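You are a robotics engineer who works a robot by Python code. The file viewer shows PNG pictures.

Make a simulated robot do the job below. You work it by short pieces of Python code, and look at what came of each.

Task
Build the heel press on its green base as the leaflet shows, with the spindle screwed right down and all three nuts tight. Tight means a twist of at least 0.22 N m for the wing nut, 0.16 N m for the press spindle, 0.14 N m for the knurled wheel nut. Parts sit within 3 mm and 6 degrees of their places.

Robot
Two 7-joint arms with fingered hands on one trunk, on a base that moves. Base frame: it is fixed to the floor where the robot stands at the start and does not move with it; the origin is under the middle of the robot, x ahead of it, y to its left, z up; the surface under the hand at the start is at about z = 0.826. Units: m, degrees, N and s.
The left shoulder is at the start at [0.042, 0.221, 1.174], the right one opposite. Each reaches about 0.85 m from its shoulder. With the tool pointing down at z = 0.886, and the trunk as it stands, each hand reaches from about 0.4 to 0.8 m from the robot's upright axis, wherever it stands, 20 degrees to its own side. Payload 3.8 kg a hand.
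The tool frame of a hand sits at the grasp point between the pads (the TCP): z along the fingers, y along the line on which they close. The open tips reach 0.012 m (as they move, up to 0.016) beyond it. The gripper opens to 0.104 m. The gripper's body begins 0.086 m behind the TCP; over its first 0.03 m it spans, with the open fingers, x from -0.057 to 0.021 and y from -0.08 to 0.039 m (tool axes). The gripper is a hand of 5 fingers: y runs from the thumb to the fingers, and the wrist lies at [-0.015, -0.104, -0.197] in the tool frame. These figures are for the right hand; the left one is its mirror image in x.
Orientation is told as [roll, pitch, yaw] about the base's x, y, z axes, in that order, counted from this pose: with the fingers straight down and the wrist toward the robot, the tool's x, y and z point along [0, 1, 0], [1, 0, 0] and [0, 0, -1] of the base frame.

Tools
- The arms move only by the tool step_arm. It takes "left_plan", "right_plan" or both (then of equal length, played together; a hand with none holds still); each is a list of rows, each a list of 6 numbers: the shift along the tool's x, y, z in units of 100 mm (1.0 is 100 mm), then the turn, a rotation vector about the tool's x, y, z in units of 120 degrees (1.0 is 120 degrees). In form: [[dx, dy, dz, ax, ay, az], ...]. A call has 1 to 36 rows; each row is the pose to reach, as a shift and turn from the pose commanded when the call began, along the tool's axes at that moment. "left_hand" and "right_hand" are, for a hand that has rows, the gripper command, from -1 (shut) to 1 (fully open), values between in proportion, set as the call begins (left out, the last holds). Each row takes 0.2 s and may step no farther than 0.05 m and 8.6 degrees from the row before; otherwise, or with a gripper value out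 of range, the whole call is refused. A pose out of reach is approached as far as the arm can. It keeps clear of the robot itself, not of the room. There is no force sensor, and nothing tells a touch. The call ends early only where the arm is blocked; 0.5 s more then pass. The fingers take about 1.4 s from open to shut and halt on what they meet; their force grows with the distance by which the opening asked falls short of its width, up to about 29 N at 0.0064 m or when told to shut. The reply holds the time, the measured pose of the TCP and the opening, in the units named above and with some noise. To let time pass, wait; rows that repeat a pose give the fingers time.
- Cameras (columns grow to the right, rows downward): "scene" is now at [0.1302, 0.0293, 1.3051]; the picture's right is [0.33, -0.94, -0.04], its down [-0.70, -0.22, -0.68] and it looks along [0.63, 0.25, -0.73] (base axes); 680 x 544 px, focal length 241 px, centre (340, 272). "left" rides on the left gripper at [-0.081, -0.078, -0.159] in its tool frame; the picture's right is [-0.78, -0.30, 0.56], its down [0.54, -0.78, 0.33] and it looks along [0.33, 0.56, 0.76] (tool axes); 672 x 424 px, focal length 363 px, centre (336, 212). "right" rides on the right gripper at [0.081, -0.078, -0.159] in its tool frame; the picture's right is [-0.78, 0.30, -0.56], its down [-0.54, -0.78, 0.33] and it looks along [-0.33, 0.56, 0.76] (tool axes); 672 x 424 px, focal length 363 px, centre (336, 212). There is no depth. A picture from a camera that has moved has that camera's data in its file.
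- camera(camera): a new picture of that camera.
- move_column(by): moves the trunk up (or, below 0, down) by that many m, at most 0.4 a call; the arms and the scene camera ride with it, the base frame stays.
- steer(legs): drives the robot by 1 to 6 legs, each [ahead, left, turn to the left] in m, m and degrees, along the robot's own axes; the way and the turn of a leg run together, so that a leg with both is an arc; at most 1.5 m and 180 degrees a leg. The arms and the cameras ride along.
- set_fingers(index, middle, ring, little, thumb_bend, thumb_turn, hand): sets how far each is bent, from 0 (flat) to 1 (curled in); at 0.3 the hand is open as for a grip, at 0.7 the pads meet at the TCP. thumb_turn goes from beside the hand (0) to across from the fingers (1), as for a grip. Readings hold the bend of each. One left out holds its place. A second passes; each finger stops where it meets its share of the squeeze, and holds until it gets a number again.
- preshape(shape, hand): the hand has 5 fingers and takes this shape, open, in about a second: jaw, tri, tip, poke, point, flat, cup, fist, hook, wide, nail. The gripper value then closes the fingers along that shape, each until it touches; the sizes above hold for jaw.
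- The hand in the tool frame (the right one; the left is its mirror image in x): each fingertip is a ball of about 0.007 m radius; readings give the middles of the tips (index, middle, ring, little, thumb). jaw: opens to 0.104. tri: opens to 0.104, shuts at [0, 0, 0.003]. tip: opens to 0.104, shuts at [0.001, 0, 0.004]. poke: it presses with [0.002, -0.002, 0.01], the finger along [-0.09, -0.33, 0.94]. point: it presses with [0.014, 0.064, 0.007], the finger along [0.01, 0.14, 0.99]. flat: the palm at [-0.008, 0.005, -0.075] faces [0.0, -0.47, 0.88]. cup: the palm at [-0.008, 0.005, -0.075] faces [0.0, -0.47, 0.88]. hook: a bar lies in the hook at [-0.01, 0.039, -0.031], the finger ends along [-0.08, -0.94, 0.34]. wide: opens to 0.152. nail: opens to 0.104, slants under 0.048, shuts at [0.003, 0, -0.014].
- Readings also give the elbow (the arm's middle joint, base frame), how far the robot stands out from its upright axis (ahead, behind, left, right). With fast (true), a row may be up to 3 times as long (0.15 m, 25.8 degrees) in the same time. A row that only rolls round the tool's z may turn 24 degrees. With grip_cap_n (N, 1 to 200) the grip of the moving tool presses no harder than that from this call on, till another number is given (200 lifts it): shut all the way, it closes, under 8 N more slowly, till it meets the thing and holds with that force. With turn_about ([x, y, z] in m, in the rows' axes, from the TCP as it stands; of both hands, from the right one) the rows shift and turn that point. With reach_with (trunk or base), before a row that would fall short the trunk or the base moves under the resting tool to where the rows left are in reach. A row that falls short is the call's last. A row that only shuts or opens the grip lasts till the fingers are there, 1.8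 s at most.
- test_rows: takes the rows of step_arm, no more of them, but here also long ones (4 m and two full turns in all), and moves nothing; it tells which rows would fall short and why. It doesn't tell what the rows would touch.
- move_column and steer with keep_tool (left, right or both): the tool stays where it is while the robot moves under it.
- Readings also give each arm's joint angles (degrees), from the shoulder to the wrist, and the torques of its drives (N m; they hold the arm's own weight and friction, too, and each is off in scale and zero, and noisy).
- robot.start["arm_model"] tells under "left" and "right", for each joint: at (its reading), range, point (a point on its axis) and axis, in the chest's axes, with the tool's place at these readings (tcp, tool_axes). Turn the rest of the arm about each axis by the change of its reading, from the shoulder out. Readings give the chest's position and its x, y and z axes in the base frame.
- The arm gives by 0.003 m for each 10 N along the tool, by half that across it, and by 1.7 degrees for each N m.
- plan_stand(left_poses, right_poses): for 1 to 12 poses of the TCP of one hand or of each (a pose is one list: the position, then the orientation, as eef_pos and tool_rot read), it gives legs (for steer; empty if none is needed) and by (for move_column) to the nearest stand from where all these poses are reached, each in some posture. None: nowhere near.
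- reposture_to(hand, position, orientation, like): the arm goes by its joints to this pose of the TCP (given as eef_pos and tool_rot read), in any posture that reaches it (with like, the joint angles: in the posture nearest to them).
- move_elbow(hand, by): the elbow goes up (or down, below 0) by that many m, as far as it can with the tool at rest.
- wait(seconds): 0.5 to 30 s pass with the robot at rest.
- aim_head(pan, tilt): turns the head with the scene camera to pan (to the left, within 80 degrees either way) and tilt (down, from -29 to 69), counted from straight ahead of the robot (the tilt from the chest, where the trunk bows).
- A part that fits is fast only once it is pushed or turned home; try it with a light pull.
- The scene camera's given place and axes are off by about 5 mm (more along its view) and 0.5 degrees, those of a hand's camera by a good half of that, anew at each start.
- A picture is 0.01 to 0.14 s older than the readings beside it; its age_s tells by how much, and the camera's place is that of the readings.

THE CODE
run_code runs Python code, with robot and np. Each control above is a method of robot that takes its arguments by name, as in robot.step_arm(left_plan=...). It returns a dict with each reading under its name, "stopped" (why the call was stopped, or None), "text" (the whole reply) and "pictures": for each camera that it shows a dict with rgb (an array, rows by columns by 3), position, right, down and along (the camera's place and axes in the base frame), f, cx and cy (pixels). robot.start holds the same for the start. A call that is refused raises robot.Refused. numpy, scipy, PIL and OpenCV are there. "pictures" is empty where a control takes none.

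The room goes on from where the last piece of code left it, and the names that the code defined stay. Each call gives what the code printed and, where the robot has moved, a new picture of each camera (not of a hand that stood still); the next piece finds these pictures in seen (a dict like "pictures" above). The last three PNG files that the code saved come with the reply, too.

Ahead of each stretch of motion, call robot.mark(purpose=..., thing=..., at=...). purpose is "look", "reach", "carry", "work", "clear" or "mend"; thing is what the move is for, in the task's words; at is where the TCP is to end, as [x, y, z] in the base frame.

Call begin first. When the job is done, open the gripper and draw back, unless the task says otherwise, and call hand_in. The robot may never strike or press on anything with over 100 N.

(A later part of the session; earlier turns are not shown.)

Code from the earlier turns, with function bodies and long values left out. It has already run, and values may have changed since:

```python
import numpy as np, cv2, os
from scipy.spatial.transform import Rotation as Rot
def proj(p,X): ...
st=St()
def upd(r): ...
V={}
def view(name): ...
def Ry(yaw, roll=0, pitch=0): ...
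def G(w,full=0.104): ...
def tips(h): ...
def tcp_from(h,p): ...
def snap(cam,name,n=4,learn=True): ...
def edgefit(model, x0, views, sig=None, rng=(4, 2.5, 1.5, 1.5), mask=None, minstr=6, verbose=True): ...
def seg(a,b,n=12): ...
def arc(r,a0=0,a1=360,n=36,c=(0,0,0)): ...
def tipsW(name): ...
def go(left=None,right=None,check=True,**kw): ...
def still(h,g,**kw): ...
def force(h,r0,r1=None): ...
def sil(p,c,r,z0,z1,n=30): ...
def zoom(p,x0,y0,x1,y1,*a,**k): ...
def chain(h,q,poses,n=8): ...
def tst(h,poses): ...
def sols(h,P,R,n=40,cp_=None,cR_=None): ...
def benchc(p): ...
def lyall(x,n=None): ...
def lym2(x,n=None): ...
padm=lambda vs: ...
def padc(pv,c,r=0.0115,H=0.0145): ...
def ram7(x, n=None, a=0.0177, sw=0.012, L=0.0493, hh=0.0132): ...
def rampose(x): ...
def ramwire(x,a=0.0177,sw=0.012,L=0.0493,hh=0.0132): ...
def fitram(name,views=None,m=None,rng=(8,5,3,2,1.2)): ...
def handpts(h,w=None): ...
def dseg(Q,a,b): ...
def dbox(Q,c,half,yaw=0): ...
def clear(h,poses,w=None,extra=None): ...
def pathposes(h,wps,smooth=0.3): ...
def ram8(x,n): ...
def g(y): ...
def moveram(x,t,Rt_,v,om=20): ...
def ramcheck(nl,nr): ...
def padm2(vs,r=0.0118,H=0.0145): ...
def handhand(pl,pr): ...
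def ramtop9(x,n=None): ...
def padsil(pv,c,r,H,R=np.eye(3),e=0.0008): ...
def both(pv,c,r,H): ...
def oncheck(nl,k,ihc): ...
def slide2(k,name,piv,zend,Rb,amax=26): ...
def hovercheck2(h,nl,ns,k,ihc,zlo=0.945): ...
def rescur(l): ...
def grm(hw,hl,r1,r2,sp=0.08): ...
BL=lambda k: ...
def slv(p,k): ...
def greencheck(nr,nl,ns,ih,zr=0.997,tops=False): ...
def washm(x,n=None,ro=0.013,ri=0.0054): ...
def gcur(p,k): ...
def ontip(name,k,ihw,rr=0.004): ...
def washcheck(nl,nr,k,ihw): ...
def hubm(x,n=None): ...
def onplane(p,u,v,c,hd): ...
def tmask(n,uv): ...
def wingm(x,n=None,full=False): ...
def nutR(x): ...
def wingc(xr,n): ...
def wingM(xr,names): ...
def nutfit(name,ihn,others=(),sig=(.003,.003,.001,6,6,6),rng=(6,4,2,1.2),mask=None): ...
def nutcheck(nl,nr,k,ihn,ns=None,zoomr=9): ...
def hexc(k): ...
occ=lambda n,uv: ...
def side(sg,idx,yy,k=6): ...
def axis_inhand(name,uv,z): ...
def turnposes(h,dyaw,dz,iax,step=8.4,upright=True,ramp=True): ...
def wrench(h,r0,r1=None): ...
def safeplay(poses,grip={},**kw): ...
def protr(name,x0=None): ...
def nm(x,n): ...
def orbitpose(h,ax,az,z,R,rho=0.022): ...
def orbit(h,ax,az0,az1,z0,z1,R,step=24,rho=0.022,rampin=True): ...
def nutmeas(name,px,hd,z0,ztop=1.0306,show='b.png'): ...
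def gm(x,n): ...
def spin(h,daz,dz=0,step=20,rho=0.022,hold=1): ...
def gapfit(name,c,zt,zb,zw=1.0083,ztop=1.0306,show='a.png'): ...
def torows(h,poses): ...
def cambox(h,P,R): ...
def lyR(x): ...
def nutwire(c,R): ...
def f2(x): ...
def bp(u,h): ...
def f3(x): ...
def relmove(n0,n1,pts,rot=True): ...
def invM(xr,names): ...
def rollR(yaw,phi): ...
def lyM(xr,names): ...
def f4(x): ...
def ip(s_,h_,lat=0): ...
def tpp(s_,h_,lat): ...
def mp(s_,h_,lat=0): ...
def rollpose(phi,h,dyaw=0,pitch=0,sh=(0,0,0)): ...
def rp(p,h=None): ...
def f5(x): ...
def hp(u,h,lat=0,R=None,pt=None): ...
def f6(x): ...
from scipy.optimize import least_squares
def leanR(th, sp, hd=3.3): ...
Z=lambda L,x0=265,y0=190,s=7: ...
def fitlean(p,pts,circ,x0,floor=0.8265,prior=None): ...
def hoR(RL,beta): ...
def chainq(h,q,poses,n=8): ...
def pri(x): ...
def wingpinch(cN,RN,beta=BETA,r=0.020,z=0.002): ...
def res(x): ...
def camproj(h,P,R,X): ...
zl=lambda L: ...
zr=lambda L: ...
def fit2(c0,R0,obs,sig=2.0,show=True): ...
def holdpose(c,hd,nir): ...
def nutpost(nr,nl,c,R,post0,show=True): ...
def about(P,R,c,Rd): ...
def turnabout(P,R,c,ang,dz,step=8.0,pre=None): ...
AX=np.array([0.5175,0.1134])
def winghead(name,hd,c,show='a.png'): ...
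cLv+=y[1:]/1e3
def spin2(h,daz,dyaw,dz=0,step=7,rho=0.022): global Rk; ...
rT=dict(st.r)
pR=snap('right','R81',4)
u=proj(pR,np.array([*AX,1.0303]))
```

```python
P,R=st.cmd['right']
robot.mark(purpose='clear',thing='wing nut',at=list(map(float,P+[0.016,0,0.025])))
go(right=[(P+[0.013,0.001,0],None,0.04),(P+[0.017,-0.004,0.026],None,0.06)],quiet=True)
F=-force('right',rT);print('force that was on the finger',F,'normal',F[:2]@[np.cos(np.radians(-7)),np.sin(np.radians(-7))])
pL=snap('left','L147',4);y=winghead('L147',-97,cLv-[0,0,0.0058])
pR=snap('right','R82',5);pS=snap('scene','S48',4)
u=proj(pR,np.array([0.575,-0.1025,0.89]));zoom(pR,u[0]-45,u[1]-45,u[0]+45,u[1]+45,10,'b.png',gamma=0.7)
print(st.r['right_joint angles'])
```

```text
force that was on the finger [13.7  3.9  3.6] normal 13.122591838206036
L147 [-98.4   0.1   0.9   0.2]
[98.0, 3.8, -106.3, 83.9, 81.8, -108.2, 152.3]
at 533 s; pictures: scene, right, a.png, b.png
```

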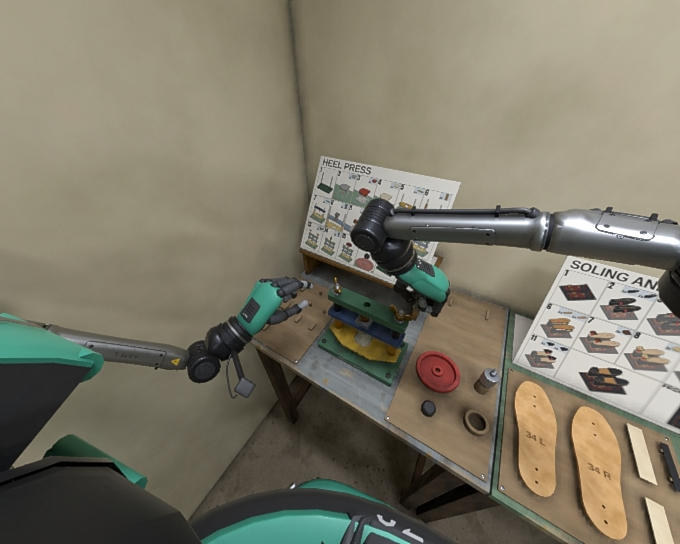

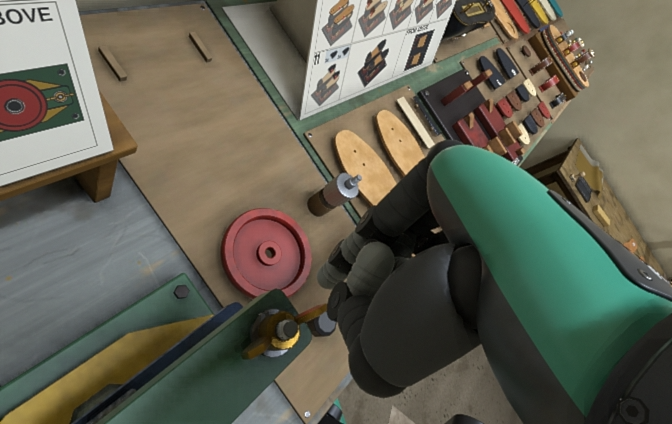

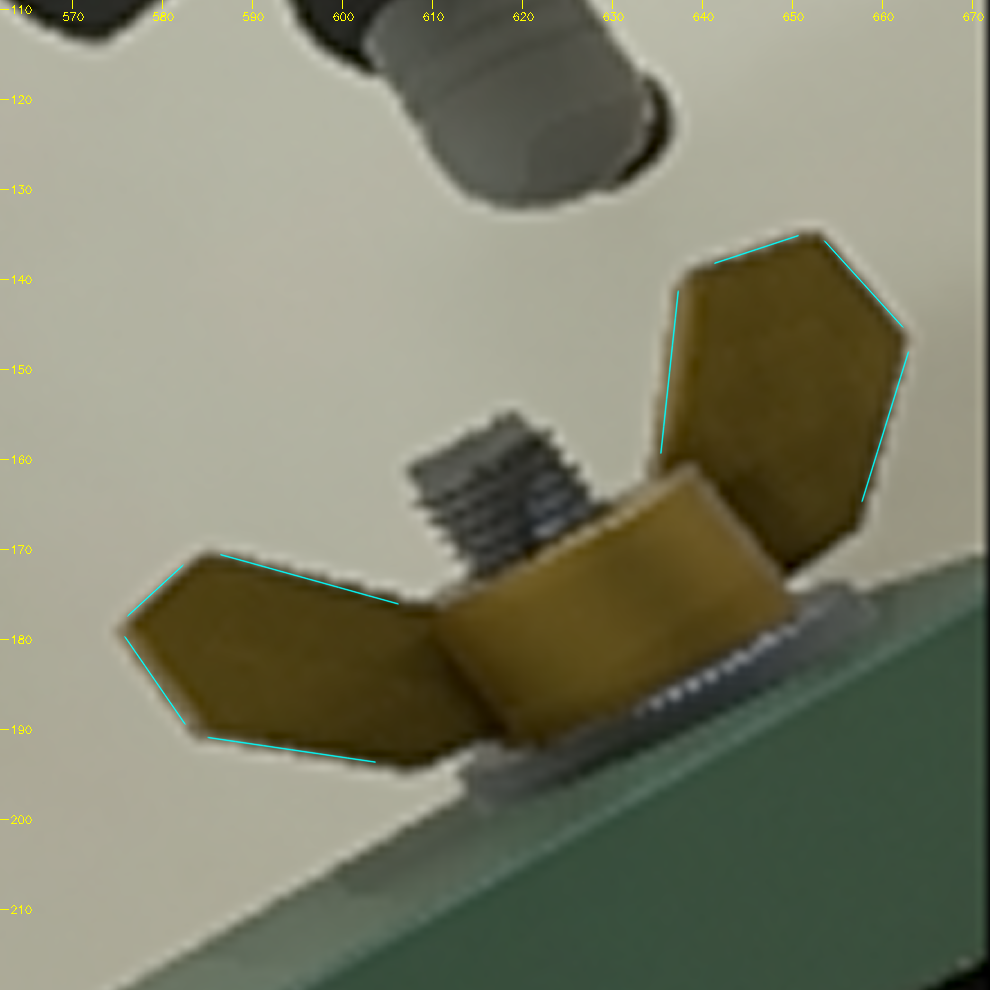

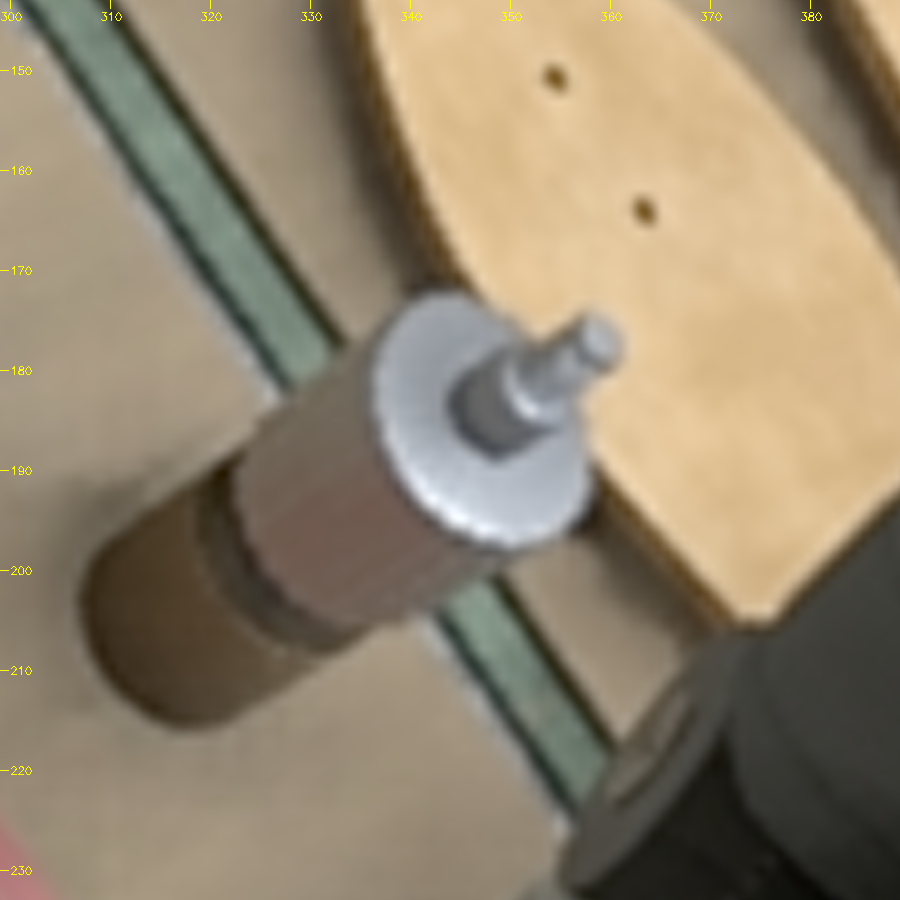

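```python
zoom(view('R68'),290,0,650,240,3,'a.png',step=50)
zoom(view('R74'),0,60,260,260,4,'b.png',step=50)
zoom(view('L131'),385,280,672,424,4,'c.png',step=50)
```

```text
at 533 s; pictures: a.png, b.png, c.png
```

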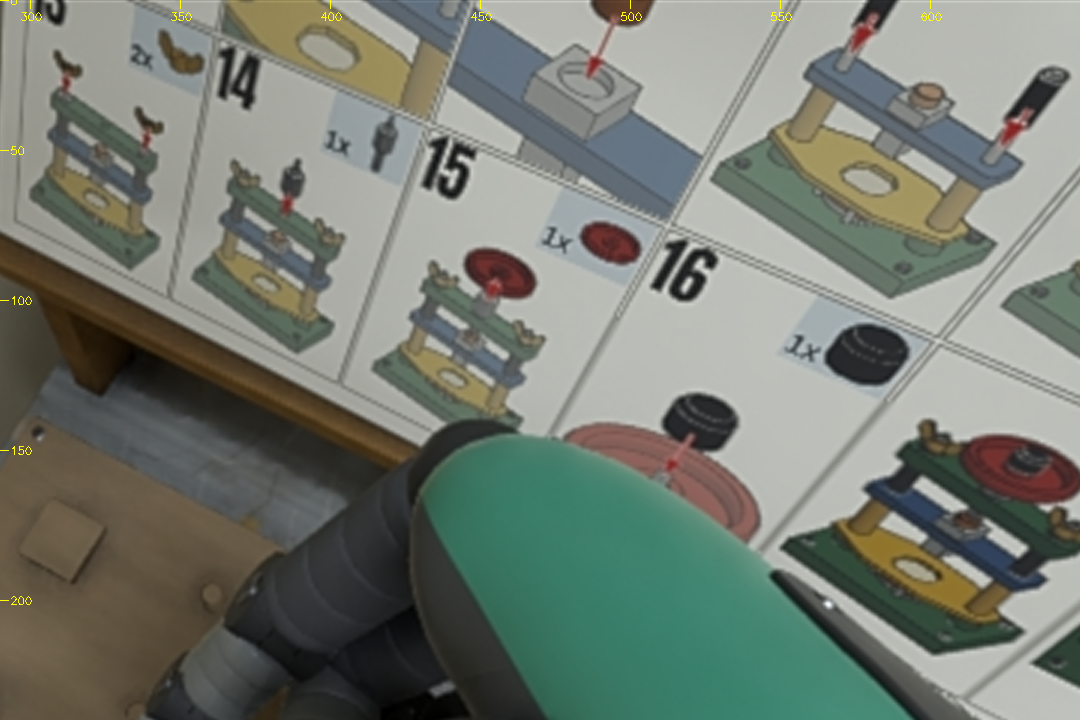

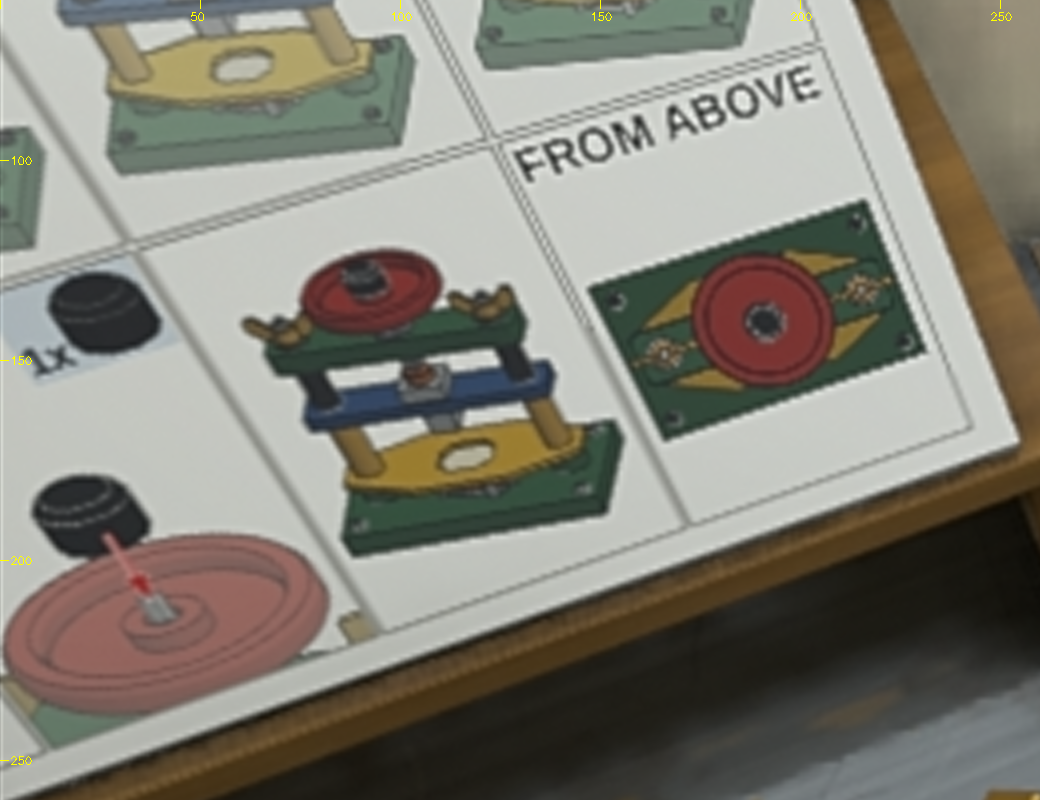

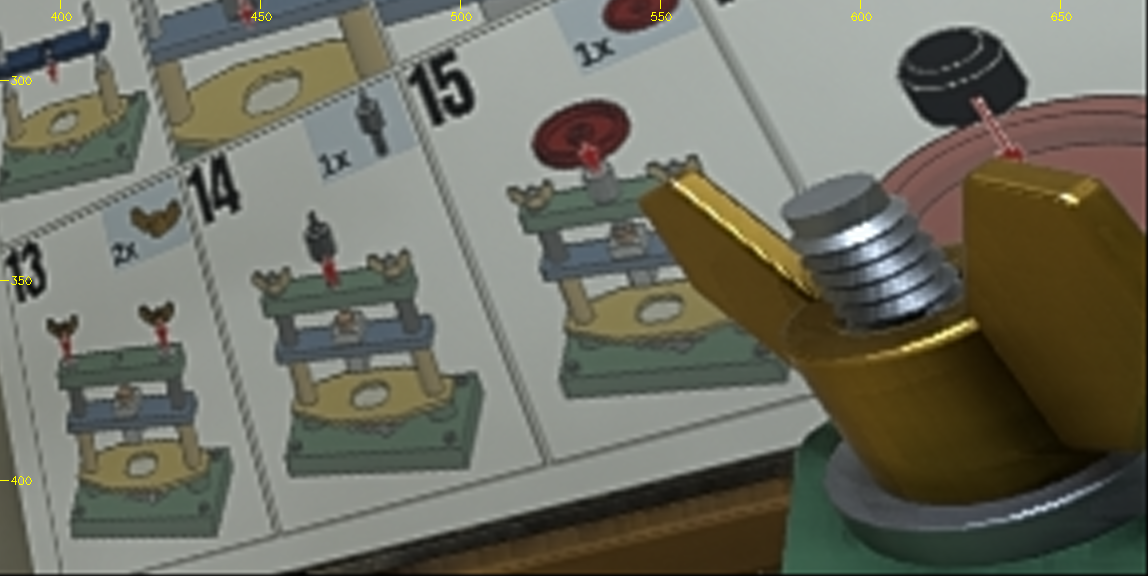

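```python
def spm(vs,rc=None):
    def m(x,n):
        p=vs[n];c=np.array(x[:3]);r=x[3] if rc is None else rc;cam=p['position']-c;az=np.degrees(np.arctan2(cam[1],cam[0]))
        return [arc(r,az-130,az+130,40,c=c)]+sil(p,c,r,c[2]-0.024,c[2]-0.003,10)+[arc(r,az-70,az+70,14,c=c-[0,0,x[4]])]
    return m
vs={n:view(n) for n in ('R82','R80')}
xs=edgefit(spm(vs),[0.575,-0.1025,0.900,0.015,0.03],vs,sig=[.003,.003,.001,.002,.004])
u=proj(vs['R82'],np.array([0.575,-0.1025,0.89]));zoom(vs['R82'],u[0]-45,u[1]-45,u[0]+45,u[1]+45,10,'b.png',gamma=0.7,marks=spm(vs)(xs,'R82')+[arc(0.006,c=xs[:3]),arc(0.006,c=xs[:3]+[0,0,.01]),arc(0.003,c=xs[:3]+[0,0,.0215])])
SP=np.array([0.575,-0.1025,0.900])
P,R=st.cmd['right']
w=[(P+[0.01,-0.05,0.012],Ry(-45),0.12,40),(SP+[0,0,0.075],Ry(45),0.12,42)]
ps=pathposes('right',w);print(len(ps));clear('right',ps)
print(robot.test_rows(right_plan=torows('right',ps+[(SP-[0,0,0.012],Ry(45))]))['text'][:300])
cp=np.array(st.r['chest position']);cRm=np.array(st.r['chest axes']).T;C0=np.array([0.5133,0.1936])
chain('right',np.array(st.r['right_joint angles']),[st.cmd['right'],w[0][:2],w[1][:2],(SP-[0,0,0.012],Ry(45)),(SP+[0,0,0.06],Ry(45)),(np.array([0.55,0.0,1.09]),Ry(90)),(np.r_[C0,1.085],Ry(160)),(np.r_[C0,1.03],Ry(160)),(np.r_[C0,1.03],Ry(80)),(np.r_[C0,1.03],Ry(0)),(np.r_[C0,1.03],Ry(-65))]);
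```

```text
fit [ 0.5762 -0.1016  0.8988  0.0159  0.03  ] n {'R82': 73, 'R80': 74} med 0.34
15
right clear mm (row,pt) {'postL': (154, 0, 23), 'postR': (22, 0, 20), 'blue': (101, 0, 20), 'shelf': (167, 0, 0), 'leaflet': (163, 0, 0), 'green': (36, 0, 20), 'yellow': (172, 0, 20), 'base': (197, 7, 0)}
every row is in reach
right fingertips at the last pose, as now bent (base frame): [[0.574, -0.1, 0.885], [0.579, -0.112, 0.935], [0.588, -0.125, 0.944], [0.595, -0.135, 0.95], [0.569, -0.1, 0.929]]
[0.538 0.039 1.064] [ 103.   17. -109.  101.   76. -103.  142.] e 0.0000 a 0.00 elbow [ 0.458 -0.214  1.351]
[ 0.575 -0.102  0.975] [ 118.   60. -145.  118.   55.  -25.   48.] e 0.0000 a 0.00 elbow [ 0.38  -0.428  1.354]
[ 0.575 -0.102  0.888] [  96.   57. -135.  109.   35.  -22.   61.] e 0.0000 a 0.00 elbow [ 0.4   -0.412  1.298]
[ 0.575 -0.102  0.96 ] [ 114.   60. -143.  117.   51.  -25.   50.] e 0.0000 a 0.00 elbow [ 0.384 -0.426  1.344]
[0.55 0.   1.09] [ 114.   51. -119.  107.  121.  -42.  -35.] e 0.0000 a 0.00 elbow [ 0.411 -0.384  1.367]
[0.513 0.194 1.085] [  94.   -7. -101.   40.  137.  -91. -101.] e 0.0000 a 0.00 elbow [ 0.43  -0.098  1.309]
[0.513 0.194 1.03 ] [  88.   -8. -104.   36.  135.  -88. -105.] e 0.0000 a 0.00 elbow [ 0.425 -0.091  1.281]
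[0.513 0.194 1.03 ] [ 119.    5. -136.   92.  131.  -14.   -8.] e 0.0000 a 0.00 elbow [ 0.429 -0.166  1.421]
[0.513 0.194 1.03 ] [ 123.  -14. -132.   90.   88.  -57.  118.] e 0.0000 a 0.00 elbow [ 0.384 -0.079  1.431]
[0.513 0.194 1.03 ] [  86.  -21.  -98.   47.   71. -113.  145.] e 0.0002 a 0.07 elbow [ 0.387 -0.037  1.274]
at 533 s; pictures: scene, b.png
```

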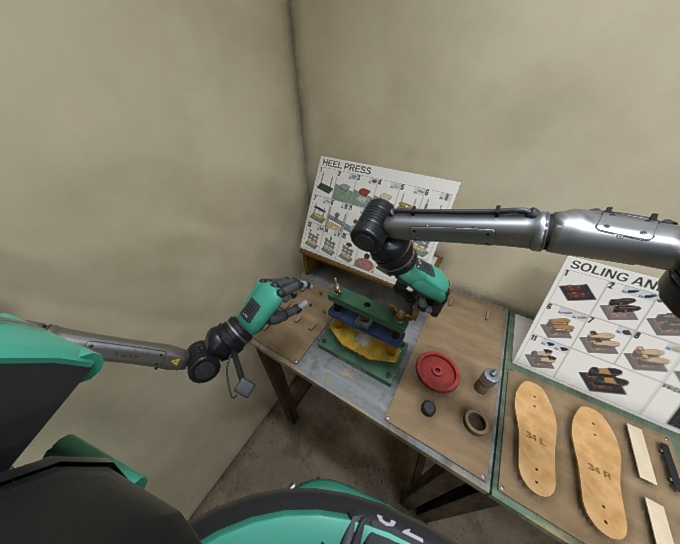

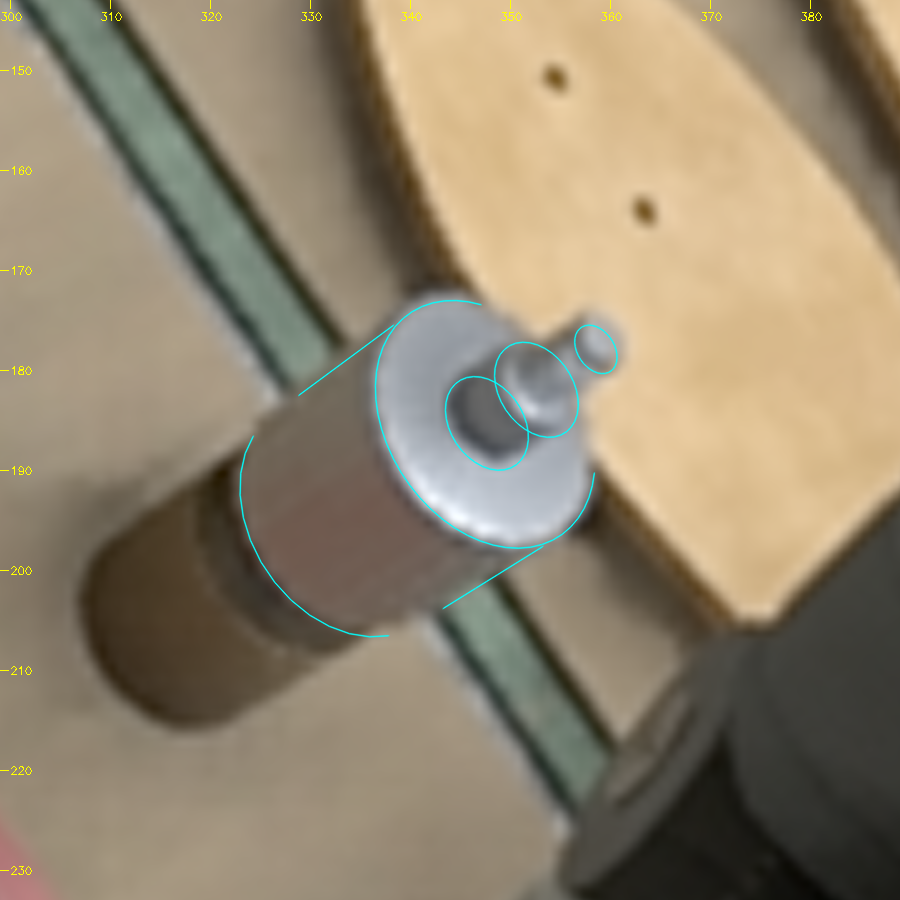

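```python
SP=np.array([0.5757,-0.1020,0.8992])
robot.mark(purpose='reach',thing='press spindle',at=list(map(float,SP-[0,0,0.010])))
go(right=[(P+[0.01,-0.05,0.012],Ry(-45),0.12,40),(SP+[0,0,0.055],Ry(40),0.12,42)])
upd(robot.preshape(shape='tri',hand='right'));tips('right')
pR=snap('right','R83',5)
vs={n:view(n) for n in ('R83',)}
xs=edgefit(spm(vs),[*SP,0.0159,0.03],vs,sig=[.003,.003,.0007,.0005,.001])
u=proj(pR,SP);zoom(pR,u[0]-55,u[1]-45,u[0]+55,u[1]+55,9,'b.png',gamma=0.7,marks=spm(vs)(xs,'R83')+[arc(0.006,c=xs[:3]),arc(0.006,c=xs[:3]+[0,0,.01]),arc(0.003,c=xs[:3]+[0,0,.0215])])
```

```text
t=536.1 stopped=None
 right pos [ 0.5757 -0.1017  0.9546] rot [-0.2, -0.3, 40.0] w 0.0000 err(mm) [0.  0.3 0.4] (deg) [ 0.  -0.4 -0. ]
   q [97.8, 66.5, -123.7, 118.5, 47.7, -34.8, 49.5] tq [16.0, -1.31, 10.32, 1.15, -0.14, 0.89, 0.24] elbow [0.3699, -0.4444, 1.2969]
 TEXT: ["right joints allow a turn about the tool's z of: [140.0, -10.0]"]
right tri w 0.0957 bend [0.32, 0.35, 0.95, 0.96, 0.33, 0.97] tips [[0.006, 0.0554, 0.0038], [-0.0079, 0.0518, 0.0036], [-0.0253, -0.0071, -0.0559], [-0.0364, -0.0096, -0.0616], [0.0008, -0.0569, 0.0019]]
fit [ 0.5739 -0.1044  0.8991  0.0155  0.0306] n {'R83': 72} med 0.26
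at 537 s; pictures: scene, right, b.png
```

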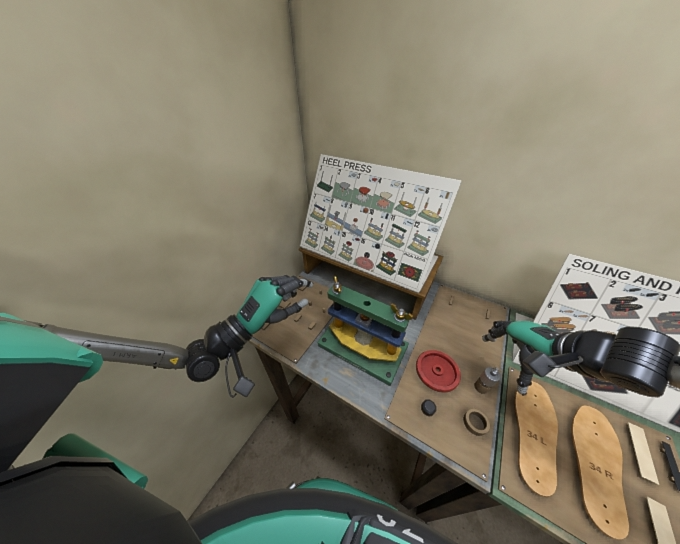

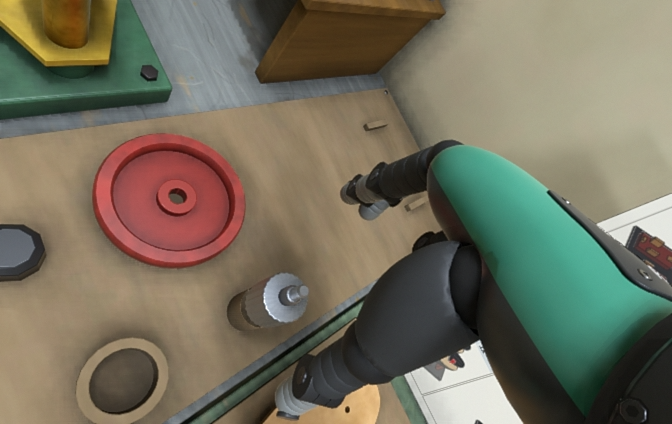

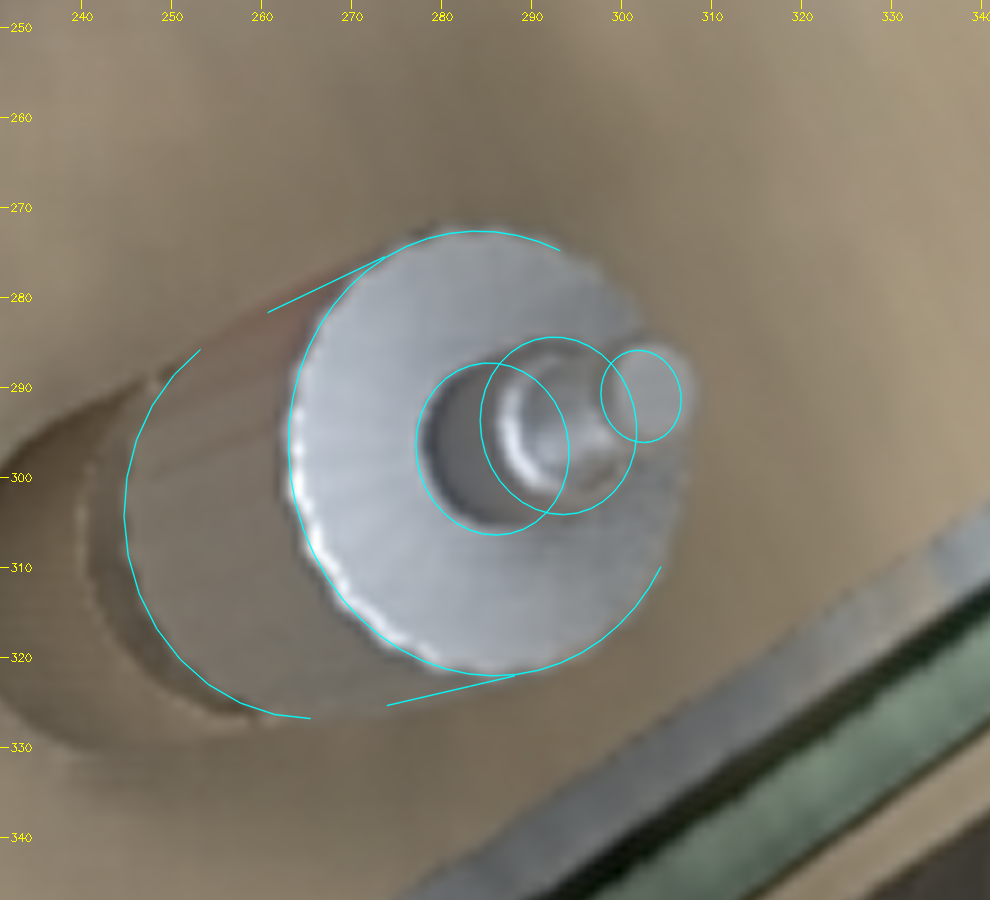

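```python
Pv,Rv=tcp_from('right',V['R83']['raw']);P,R=st.cmd['right'];off=Pv-P;print(np.round(off,4))
SP=xs[:3].copy();iax=np.array([0.0003,0.0008,0]);Rs=Ry(40)
Pg=SP-[0,0,0.012]-Rs@iax-off*[1,1,0]
go(right=[(Pg+[0,0,0.035],Rs,0.06),(Pg,Rs,0.05)],gr=G(0.05));tips('right')
pR=snap('right','R84',5)
vs={n:view(n) for n in ('R84',)}
def spm2(vs,rc=0.0156):
    def m(x,n):
        p=vs[n];c=np.array(x[:3]);cam=p['position']-c;az=np.degrees(np.arctan2(cam[1],cam[0]))
        return [arc(rc,az-110,az+30,30,c=c)]+[arc(0.0056,az-80,az+40,10,c=c)]+[arc(rc,az-70,az+20,14,c=c-[0,0,0.0305])]
    return m
xs2=edgefit(spm2(vs),SP,vs,sig=[.003,.003,.001])
Pv,Rv=tcp_from('right',V['R84']['raw']);print('collar top in tool',np.round(Rv.T@(xs2-Pv),4))
u=proj(pR,SP);zoom(pR,u[0]-65,u[1]-55,u[0]+55,u[1]+55,8,'b.png',gamma=0.7,marks=spm2(vs)(xs2,'R84'))
```

```text
[-0.0002 -0.0013  0.0008]
t=538.9 stopped=None
 right pos [ 0.5734 -0.1035  0.8858] rot [0.1, 0.2, 39.9] w 0.0504 err(mm) [-0.3  0.4 -1.3] (deg) [-0.1  0.2 -0.1]
   q [85.8, 61.9, -121.6, 111.3, 35.3, -29.9, 58.1] tq [16.95, 1.16, 10.0, 1.88, -0.31, 0.65, 0.15] elbow [0.3822, -0.427, 1.2693]
 TEXT: ["right joints allow a turn about the tool's z of: [150.0, -20.0]"]
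right tri w 0.0504 bend [0.51, 0.51, 0.95, 0.96, 0.5, 1.0] tips [[0.0088, 0.0316, 0.004], [-0.0096, 0.0319, 0.0042], [-0.0248, -0.0074, -0.0557], [-0.0365, -0.0088, -0.0619], [0.0, -0.0326, 0.0032]]
fit [ 0.5742 -0.1026  0.8985] n {'R84': 54} med 0.25
collar top in tool [-0.0003  0.0014 -0.0123]
at 539 s; pictures: scene, right, b.png
```

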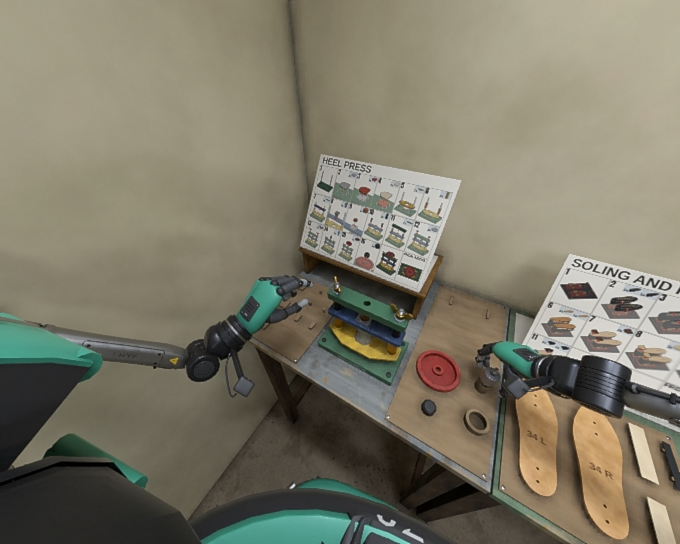

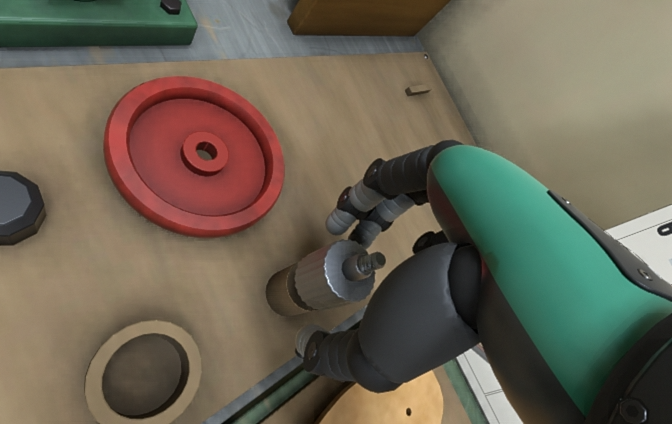

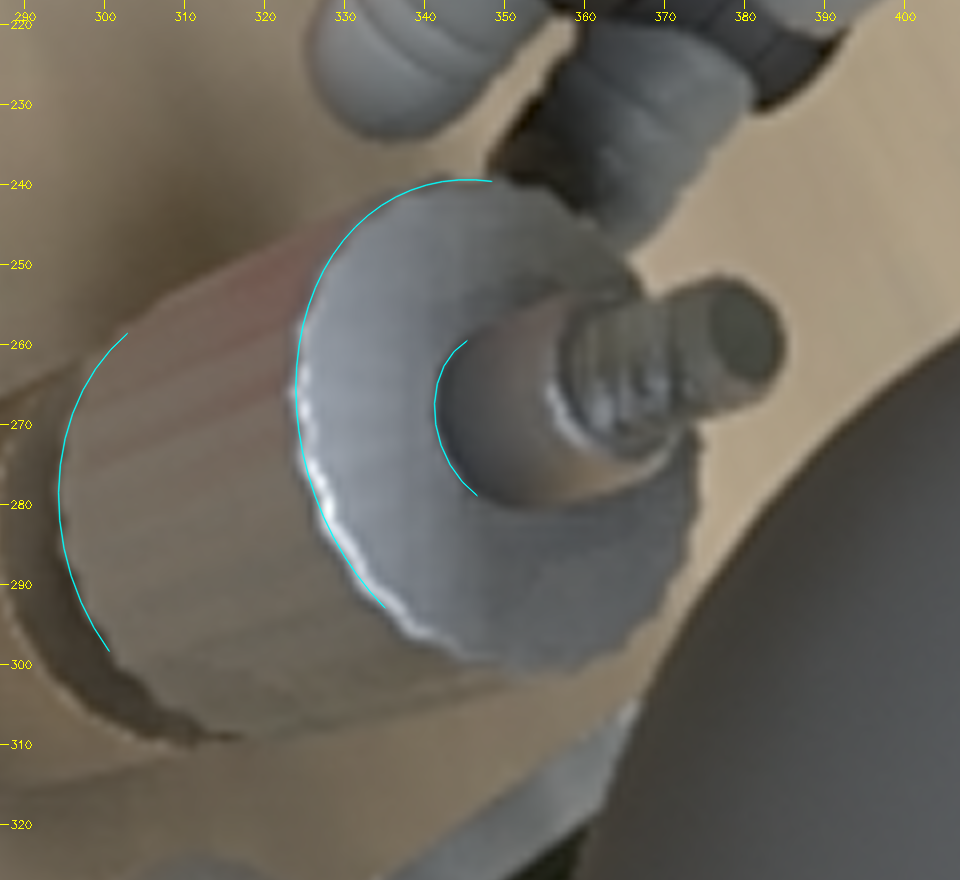

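```python
still('right',-1,grip_cap_n=24);tips('right');r0=dict(st.r)
P,R=st.cmd['right']
robot.mark(purpose='carry',thing='press spindle',at=[0.5133,0.1936,1.03])
go(right=[(P+[0,0,0.014],None,0.03)],quiet=True);tips('right');print(force('right',r0))
pR=snap('right','R85',5);vs={'R85':pR}
Pv,Rv=tcp_from('right',V['R85']['raw'])
xs2=edgefit(spm2(vs),Pv+Rv@[0,0.001,-0.012],vs,sig=[.003,.003,.001]);print('collar top in tool',np.round(Rv.T@(xs2-Pv),4))
zoom(pR,265,217,405,337,7,'b.png',gamma=0.7,marks=spm2(vs)(xs2,'R85'))
```

```text
t=540.8 stopped=None
 right pos [ 0.5738 -0.1034  0.8862] rot [0.1, 0.1, 39.9] w 0.0223 err(mm) [ 0.1  0.5 -0.9] (deg) [ 0.   0.1 -0.1]
   q [85.7, 61.9, -121.5, 111.3, 35.2, -29.9, 58.2] tq [16.76, 1.38, 8.68, 2.06, -0.05, 0.46, 0.17] elbow [0.3822, -0.427, 1.2693]
 TEXT: ["right joints allow a turn about the tool's z of: [150.0, -20.0]"]
right tri w 0.0223 bend [0.62, 0.62, 0.98, 0.99, 0.59, 1.0] tips [[0.0088, 0.0179, 0.0043], [-0.0103, 0.0178, 0.0036], [-0.0239, -0.0075, -0.0605], [-0.0356, -0.0077, -0.0657], [0.0005, -0.0208, 0.003]]
right tri w 0.021 bend [0.62, 0.62, 1.0, 1.0, 0.59, 1.0] tips [[0.0093, 0.0167, 0.0043], [-0.0103, 0.0178, 0.0036], [-0.025, -0.005, -0.0657], [-0.0376, -0.0064, -0.0698], [0.0005, -0.0208, 0.003]]
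[-2.  -1.9 -1.3]
fit [ 0.5731 -0.1051  0.9116] n {'R85': 52} med 0.39
collar top in tool [-0.0008 -0.0024 -0.011 ]
at 542 s; pictures: scene, right, b.png
```

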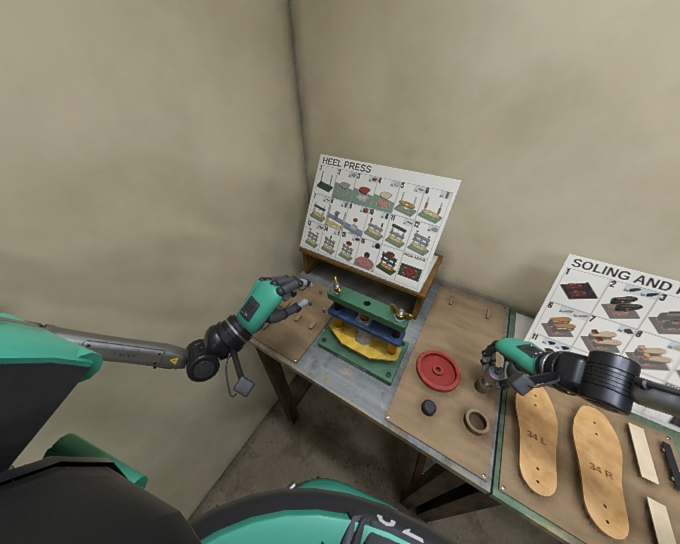

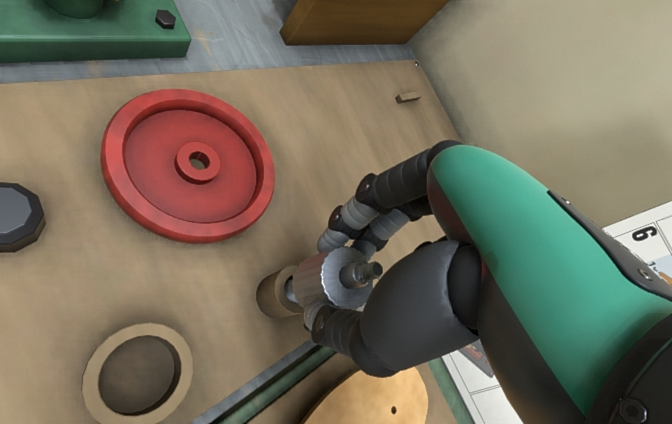

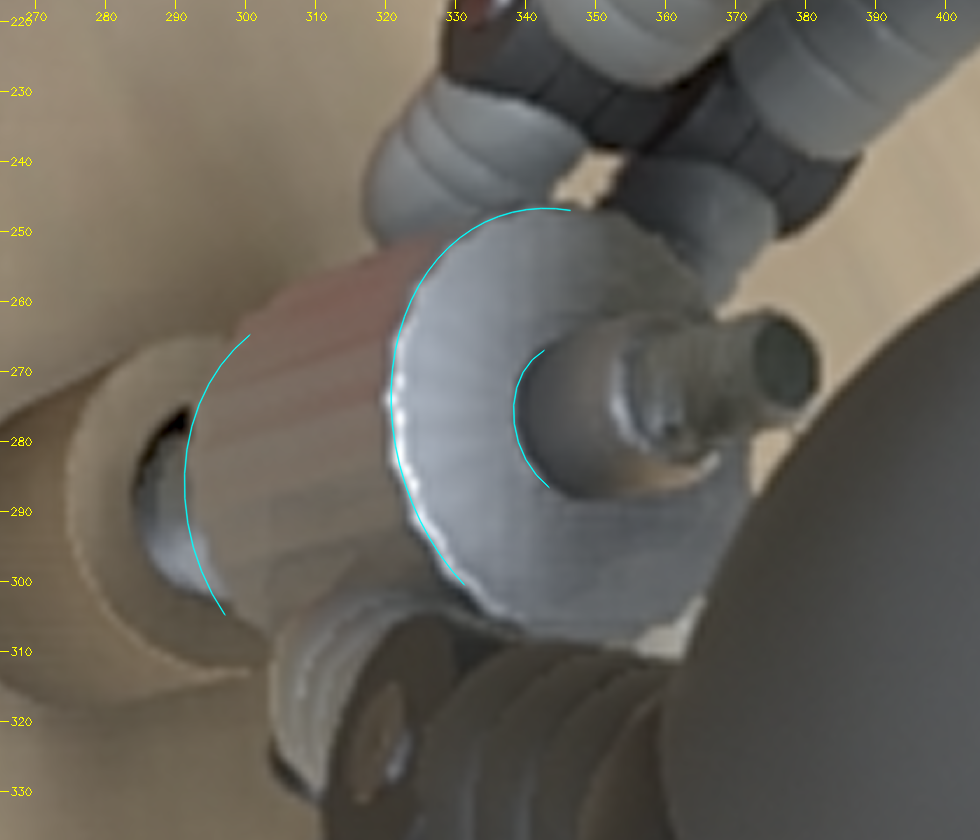

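```python
P,R=st.cmd['right'];isp=np.array([-0.0008,-0.002,-0.0112]);Y0=160
Pc=np.r_[C0,1.007+0.010+0.0725]-Ry(Y0)@isp
w=[(P+[0,0,0.04],None,0.06),(np.array([0.56,-0.01,1.10]),Ry(85),0.14,40),(np.array([0.535,0.11,1.122]),Ry(130),0.13,40),(Pc+[0,-0.01,0.022],Ry(155),0.11),(Pc,Ry(Y0),0.05)]
ps=pathposes('right',w);print(len(ps))
ex=np.array([[0,0,z,0.009] for z in (0.02,0.035,0.053)])
clear('right',ps,extra=ex);handhand([st.cmd['left']]*len(ps),ps)
go(right=w);tips('right')
pL=snap('left','L148',5);pR=snap('right','R86',5)
Pv,Rv=tcp_from('right',V['R86']['raw']);ct=Pv+Rv@isp
hole=[arc(0.0085,c=np.r_[C0,1.007])];spw=[arc(0.0156,c=ct),arc(0.0156,c=ct-[0,0,0.0305]),arc(0.008,c=ct-[0,0,0.0725])]
zoom(pR,235,217,405,357,6,'b.png',gamma=0.7,marks=hole+spw)
u=proj(pL,ct-[0,0,0.04]);zoom(pL,u[0]-85,u[1]-85,u[0]+85,u[1]+85,6,'a.png',gamma=0.7,marks=hole+spw)
```

```text
24
right clear mm (row,pt) {'postL': (65, 23, 31), 'postR': (23, 17, 31), 'blue': (76, 23, 31), 'shelf': (169, 13, 31), 'leaflet': (159, 23, 27), 'green': (9, 23, 31), 'yellow': (146, 23, 31), 'base': (172, 23, 31)}
hand-hand [344. 344. 344. 345. 346. 347. 331. 315. 302. 290. 279. 263. 244. 226. 209. 190. 172. 152. 131. 111.  95.  86.  78.  76.]
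t=547.5 stopped=None
 right pos [0.5106 0.1939 1.0775] rot [0.0, 0.1, 159.9] w 0.0205 err(mm) [-0.5  0.4 -0.8] (deg) [-0.  -0.1 -0.1]
   q [90.9, -5.0, -95.0, 42.3, 130.0, -91.9, -98.4] tq [26.77, -0.05, 9.2, -0.13, 1.34, -0.25, 0.18] elbow [0.4319, -0.1041, 1.2932]
 TEXT: ["right joints allow a turn about the tool's z of: [230.0, -10.0]"]
right tri w 0.0205 bend [0.62, 0.62, 1.0, 1.0, 0.59, 1.0] tips [[0.0081, 0.0168, 0.0034], [-0.0103, 0.0178, 0.0036], [-0.0253, -0.0038, -0.0654], [-0.0376, -0.0064, -0.0698], [-0.001, -0.0191, 0.0035]]
at 547 s; pictures: scene, right, b.png, a.png
```

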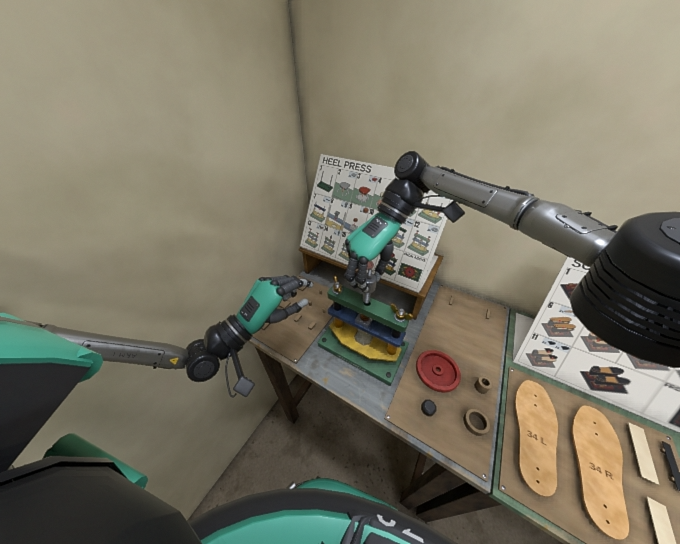

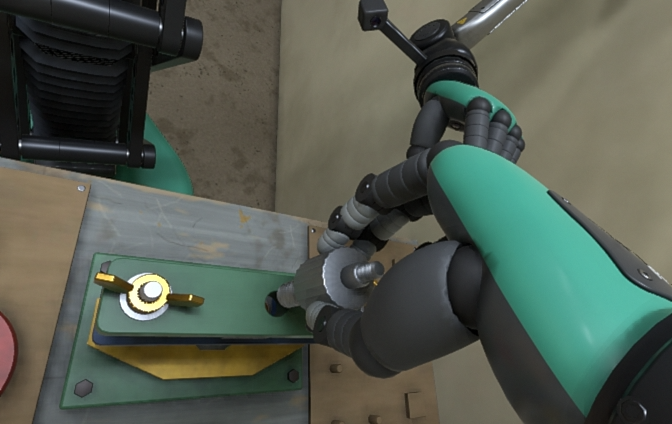

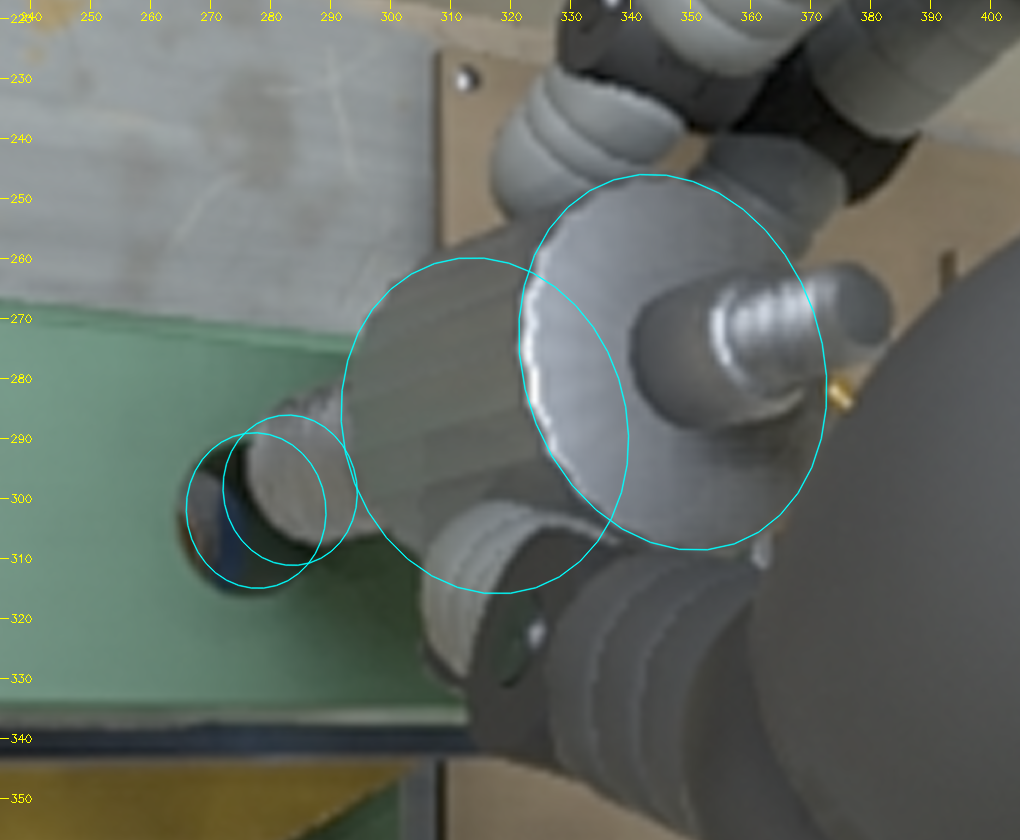

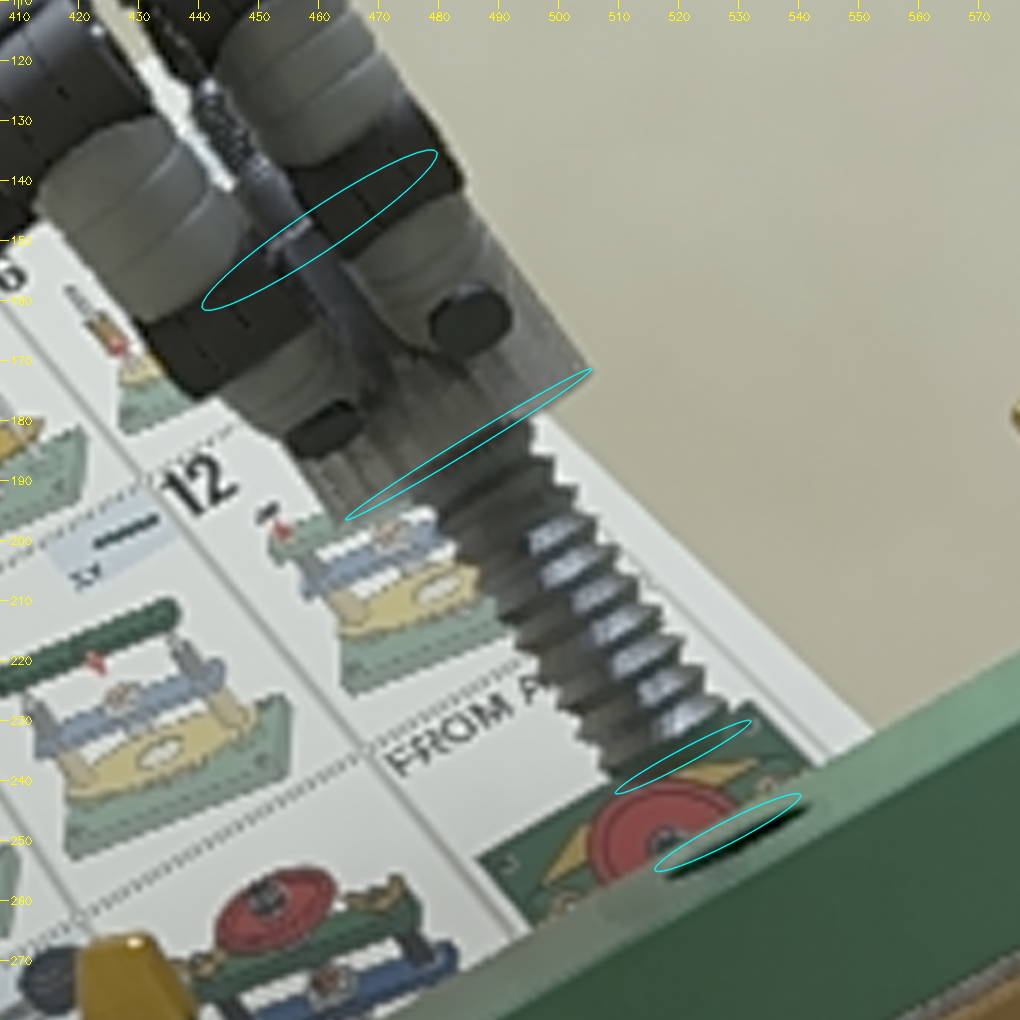

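```python
zr=lambda L:np.array([(235+a/6,217+b/6) for a,b in L]);zl=lambda L:np.array([(int(u[0]-85)+a/6,int(u[1]-85)+b/6) for a,b in L])
def dcurve(p,C,S):
    cu=proj(p,C);return np.min(np.linalg.norm(cu[None]-np.array(S,float)[:,None],axis=2),axis=1)
def silsR(p,c,R,r,z0,z1,n=300):
    d=R.T@(c-p['position']);L=np.hypot(*d[:2]);d=d[:2]/L;nn=np.array([-d[1],d[0]]);o=[]
    for s_ in (1,-1):
        q=s_*nn*r*np.sqrt(1-(r/L)**2)-d*r*r/L;o.append(seg([*q,z0],[*q,z1],n)@R.T+c)
    return o
def res(x):
    c=ct+x[:3]/1e3;R=Rot.from_rotvec(np.radians([x[3],x[4],0])).as_matrix();L=x[5]/1e3;rt=x[6]/1e3;o=[]
    T=lambda q:q@R.T+c
    o+=list(dcurve(pR,T(arc(0.0156,n=900)),zr([(523,340),(540,245),(580,197),(650,173),(545,440),(580,495),(700,550)])))
    o+=list(dcurve(pR,T(arc(rt,n=600,c=(0,0,-L))),zr([(247,468),(322,545),(270,415),(268,520)])))
    o+=list(proj(pR,T(np.array([0,0,0.0225])))-zr([(857,308)])[0])
    S=np.vstack(silsR(pL,c,R,0.008,-0.03,-0.075));o+=list(dcurve(pL,S,zl([(440,525),(500,617),(545,680),(600,770),(555,457),(637,577),(702,672),(727,707)]))*0.7)
    S=silsR(pL,c,R,0.0156,-0.0305,-0.0305,2);A=sorted([proj(pL,s_[0]) for s_ in S],key=lambda a:a[0]);o+=list((np.array(A)-zl([(343,520),(592,372)])).ravel())
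    o+=list(dcurve(pL,T(arc(rt,n=600,c=(0,0,-L))),zl([(612,783),(725,720)]))*0.5)
    return np.r_[o,(x[5]-72)/1.5,(x[6]-7.8)/0.4]
s=least_squares(res,[0,0,0,0,0,72,7.8]);x=s.x;print(np.round(x,2),np.round(np.abs(s.fun).mean(),2))
cS=ct+x[:3]/1e3;RS=Rot.from_rotvec(np.radians([x[3],x[4],0])).as_matrix();LS=x[5]/1e3;tipS=cS-LS*RS[:,2]
def resh(y):
    c=np.r_[C0,1.007]+y[:3]/1e3;A=arc(0.0086,n=600,c=c)
    S=silsR(pL,c,np.eye(3),0.0086,0,0,2);E=sorted([proj(pL,s_[0]) for s_ in S],key=lambda a:a[0])
    return np.r_[dcurve(pR,A,zr([(177,520),(247,598),(245,440),(195,575),(195,465),(295,578)])),(np.array(E)-zl([(665,878),(807,808)])).ravel()]
y=least_squares(resh,np.zeros(3)).x;HC=np.r_[C0,1.007]+y/1e3;print(np.round(y,2))
print('tip-hole',np.round((tipS-HC)*1e3,1),'axis',np.round(np.degrees(RS[:2,2]),1))
spw=[q@RS.T+cS for q in (arc(0.0156),arc(0.0156,c=(0,0,-0.0305)),arc(0.0078,c=(0,0,-LS)))]+silsR(pL,cS,RS,0.008,-0.03,-LS,2)+[arc(0.0086,c=HC)]
zoom(pR,235,217,405,357,6,'b.png',gamma=0.7,marks=spw);zoom(pL,u[0]-85,u[1]-85,u[0]+85,u[1]+85,6,'a.png',gamma=0.7,marks=spw)
```

```text
[-0.01  0.29  0.06  0.64  1.49 70.73  7.59] 0.53
[ 0.88 -0.3  -1.59]
tip-hole [-3.5  0.9 12.9] axis [ 1.5 -0.6]
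at 547 s; pictures: b.png, a.png
```

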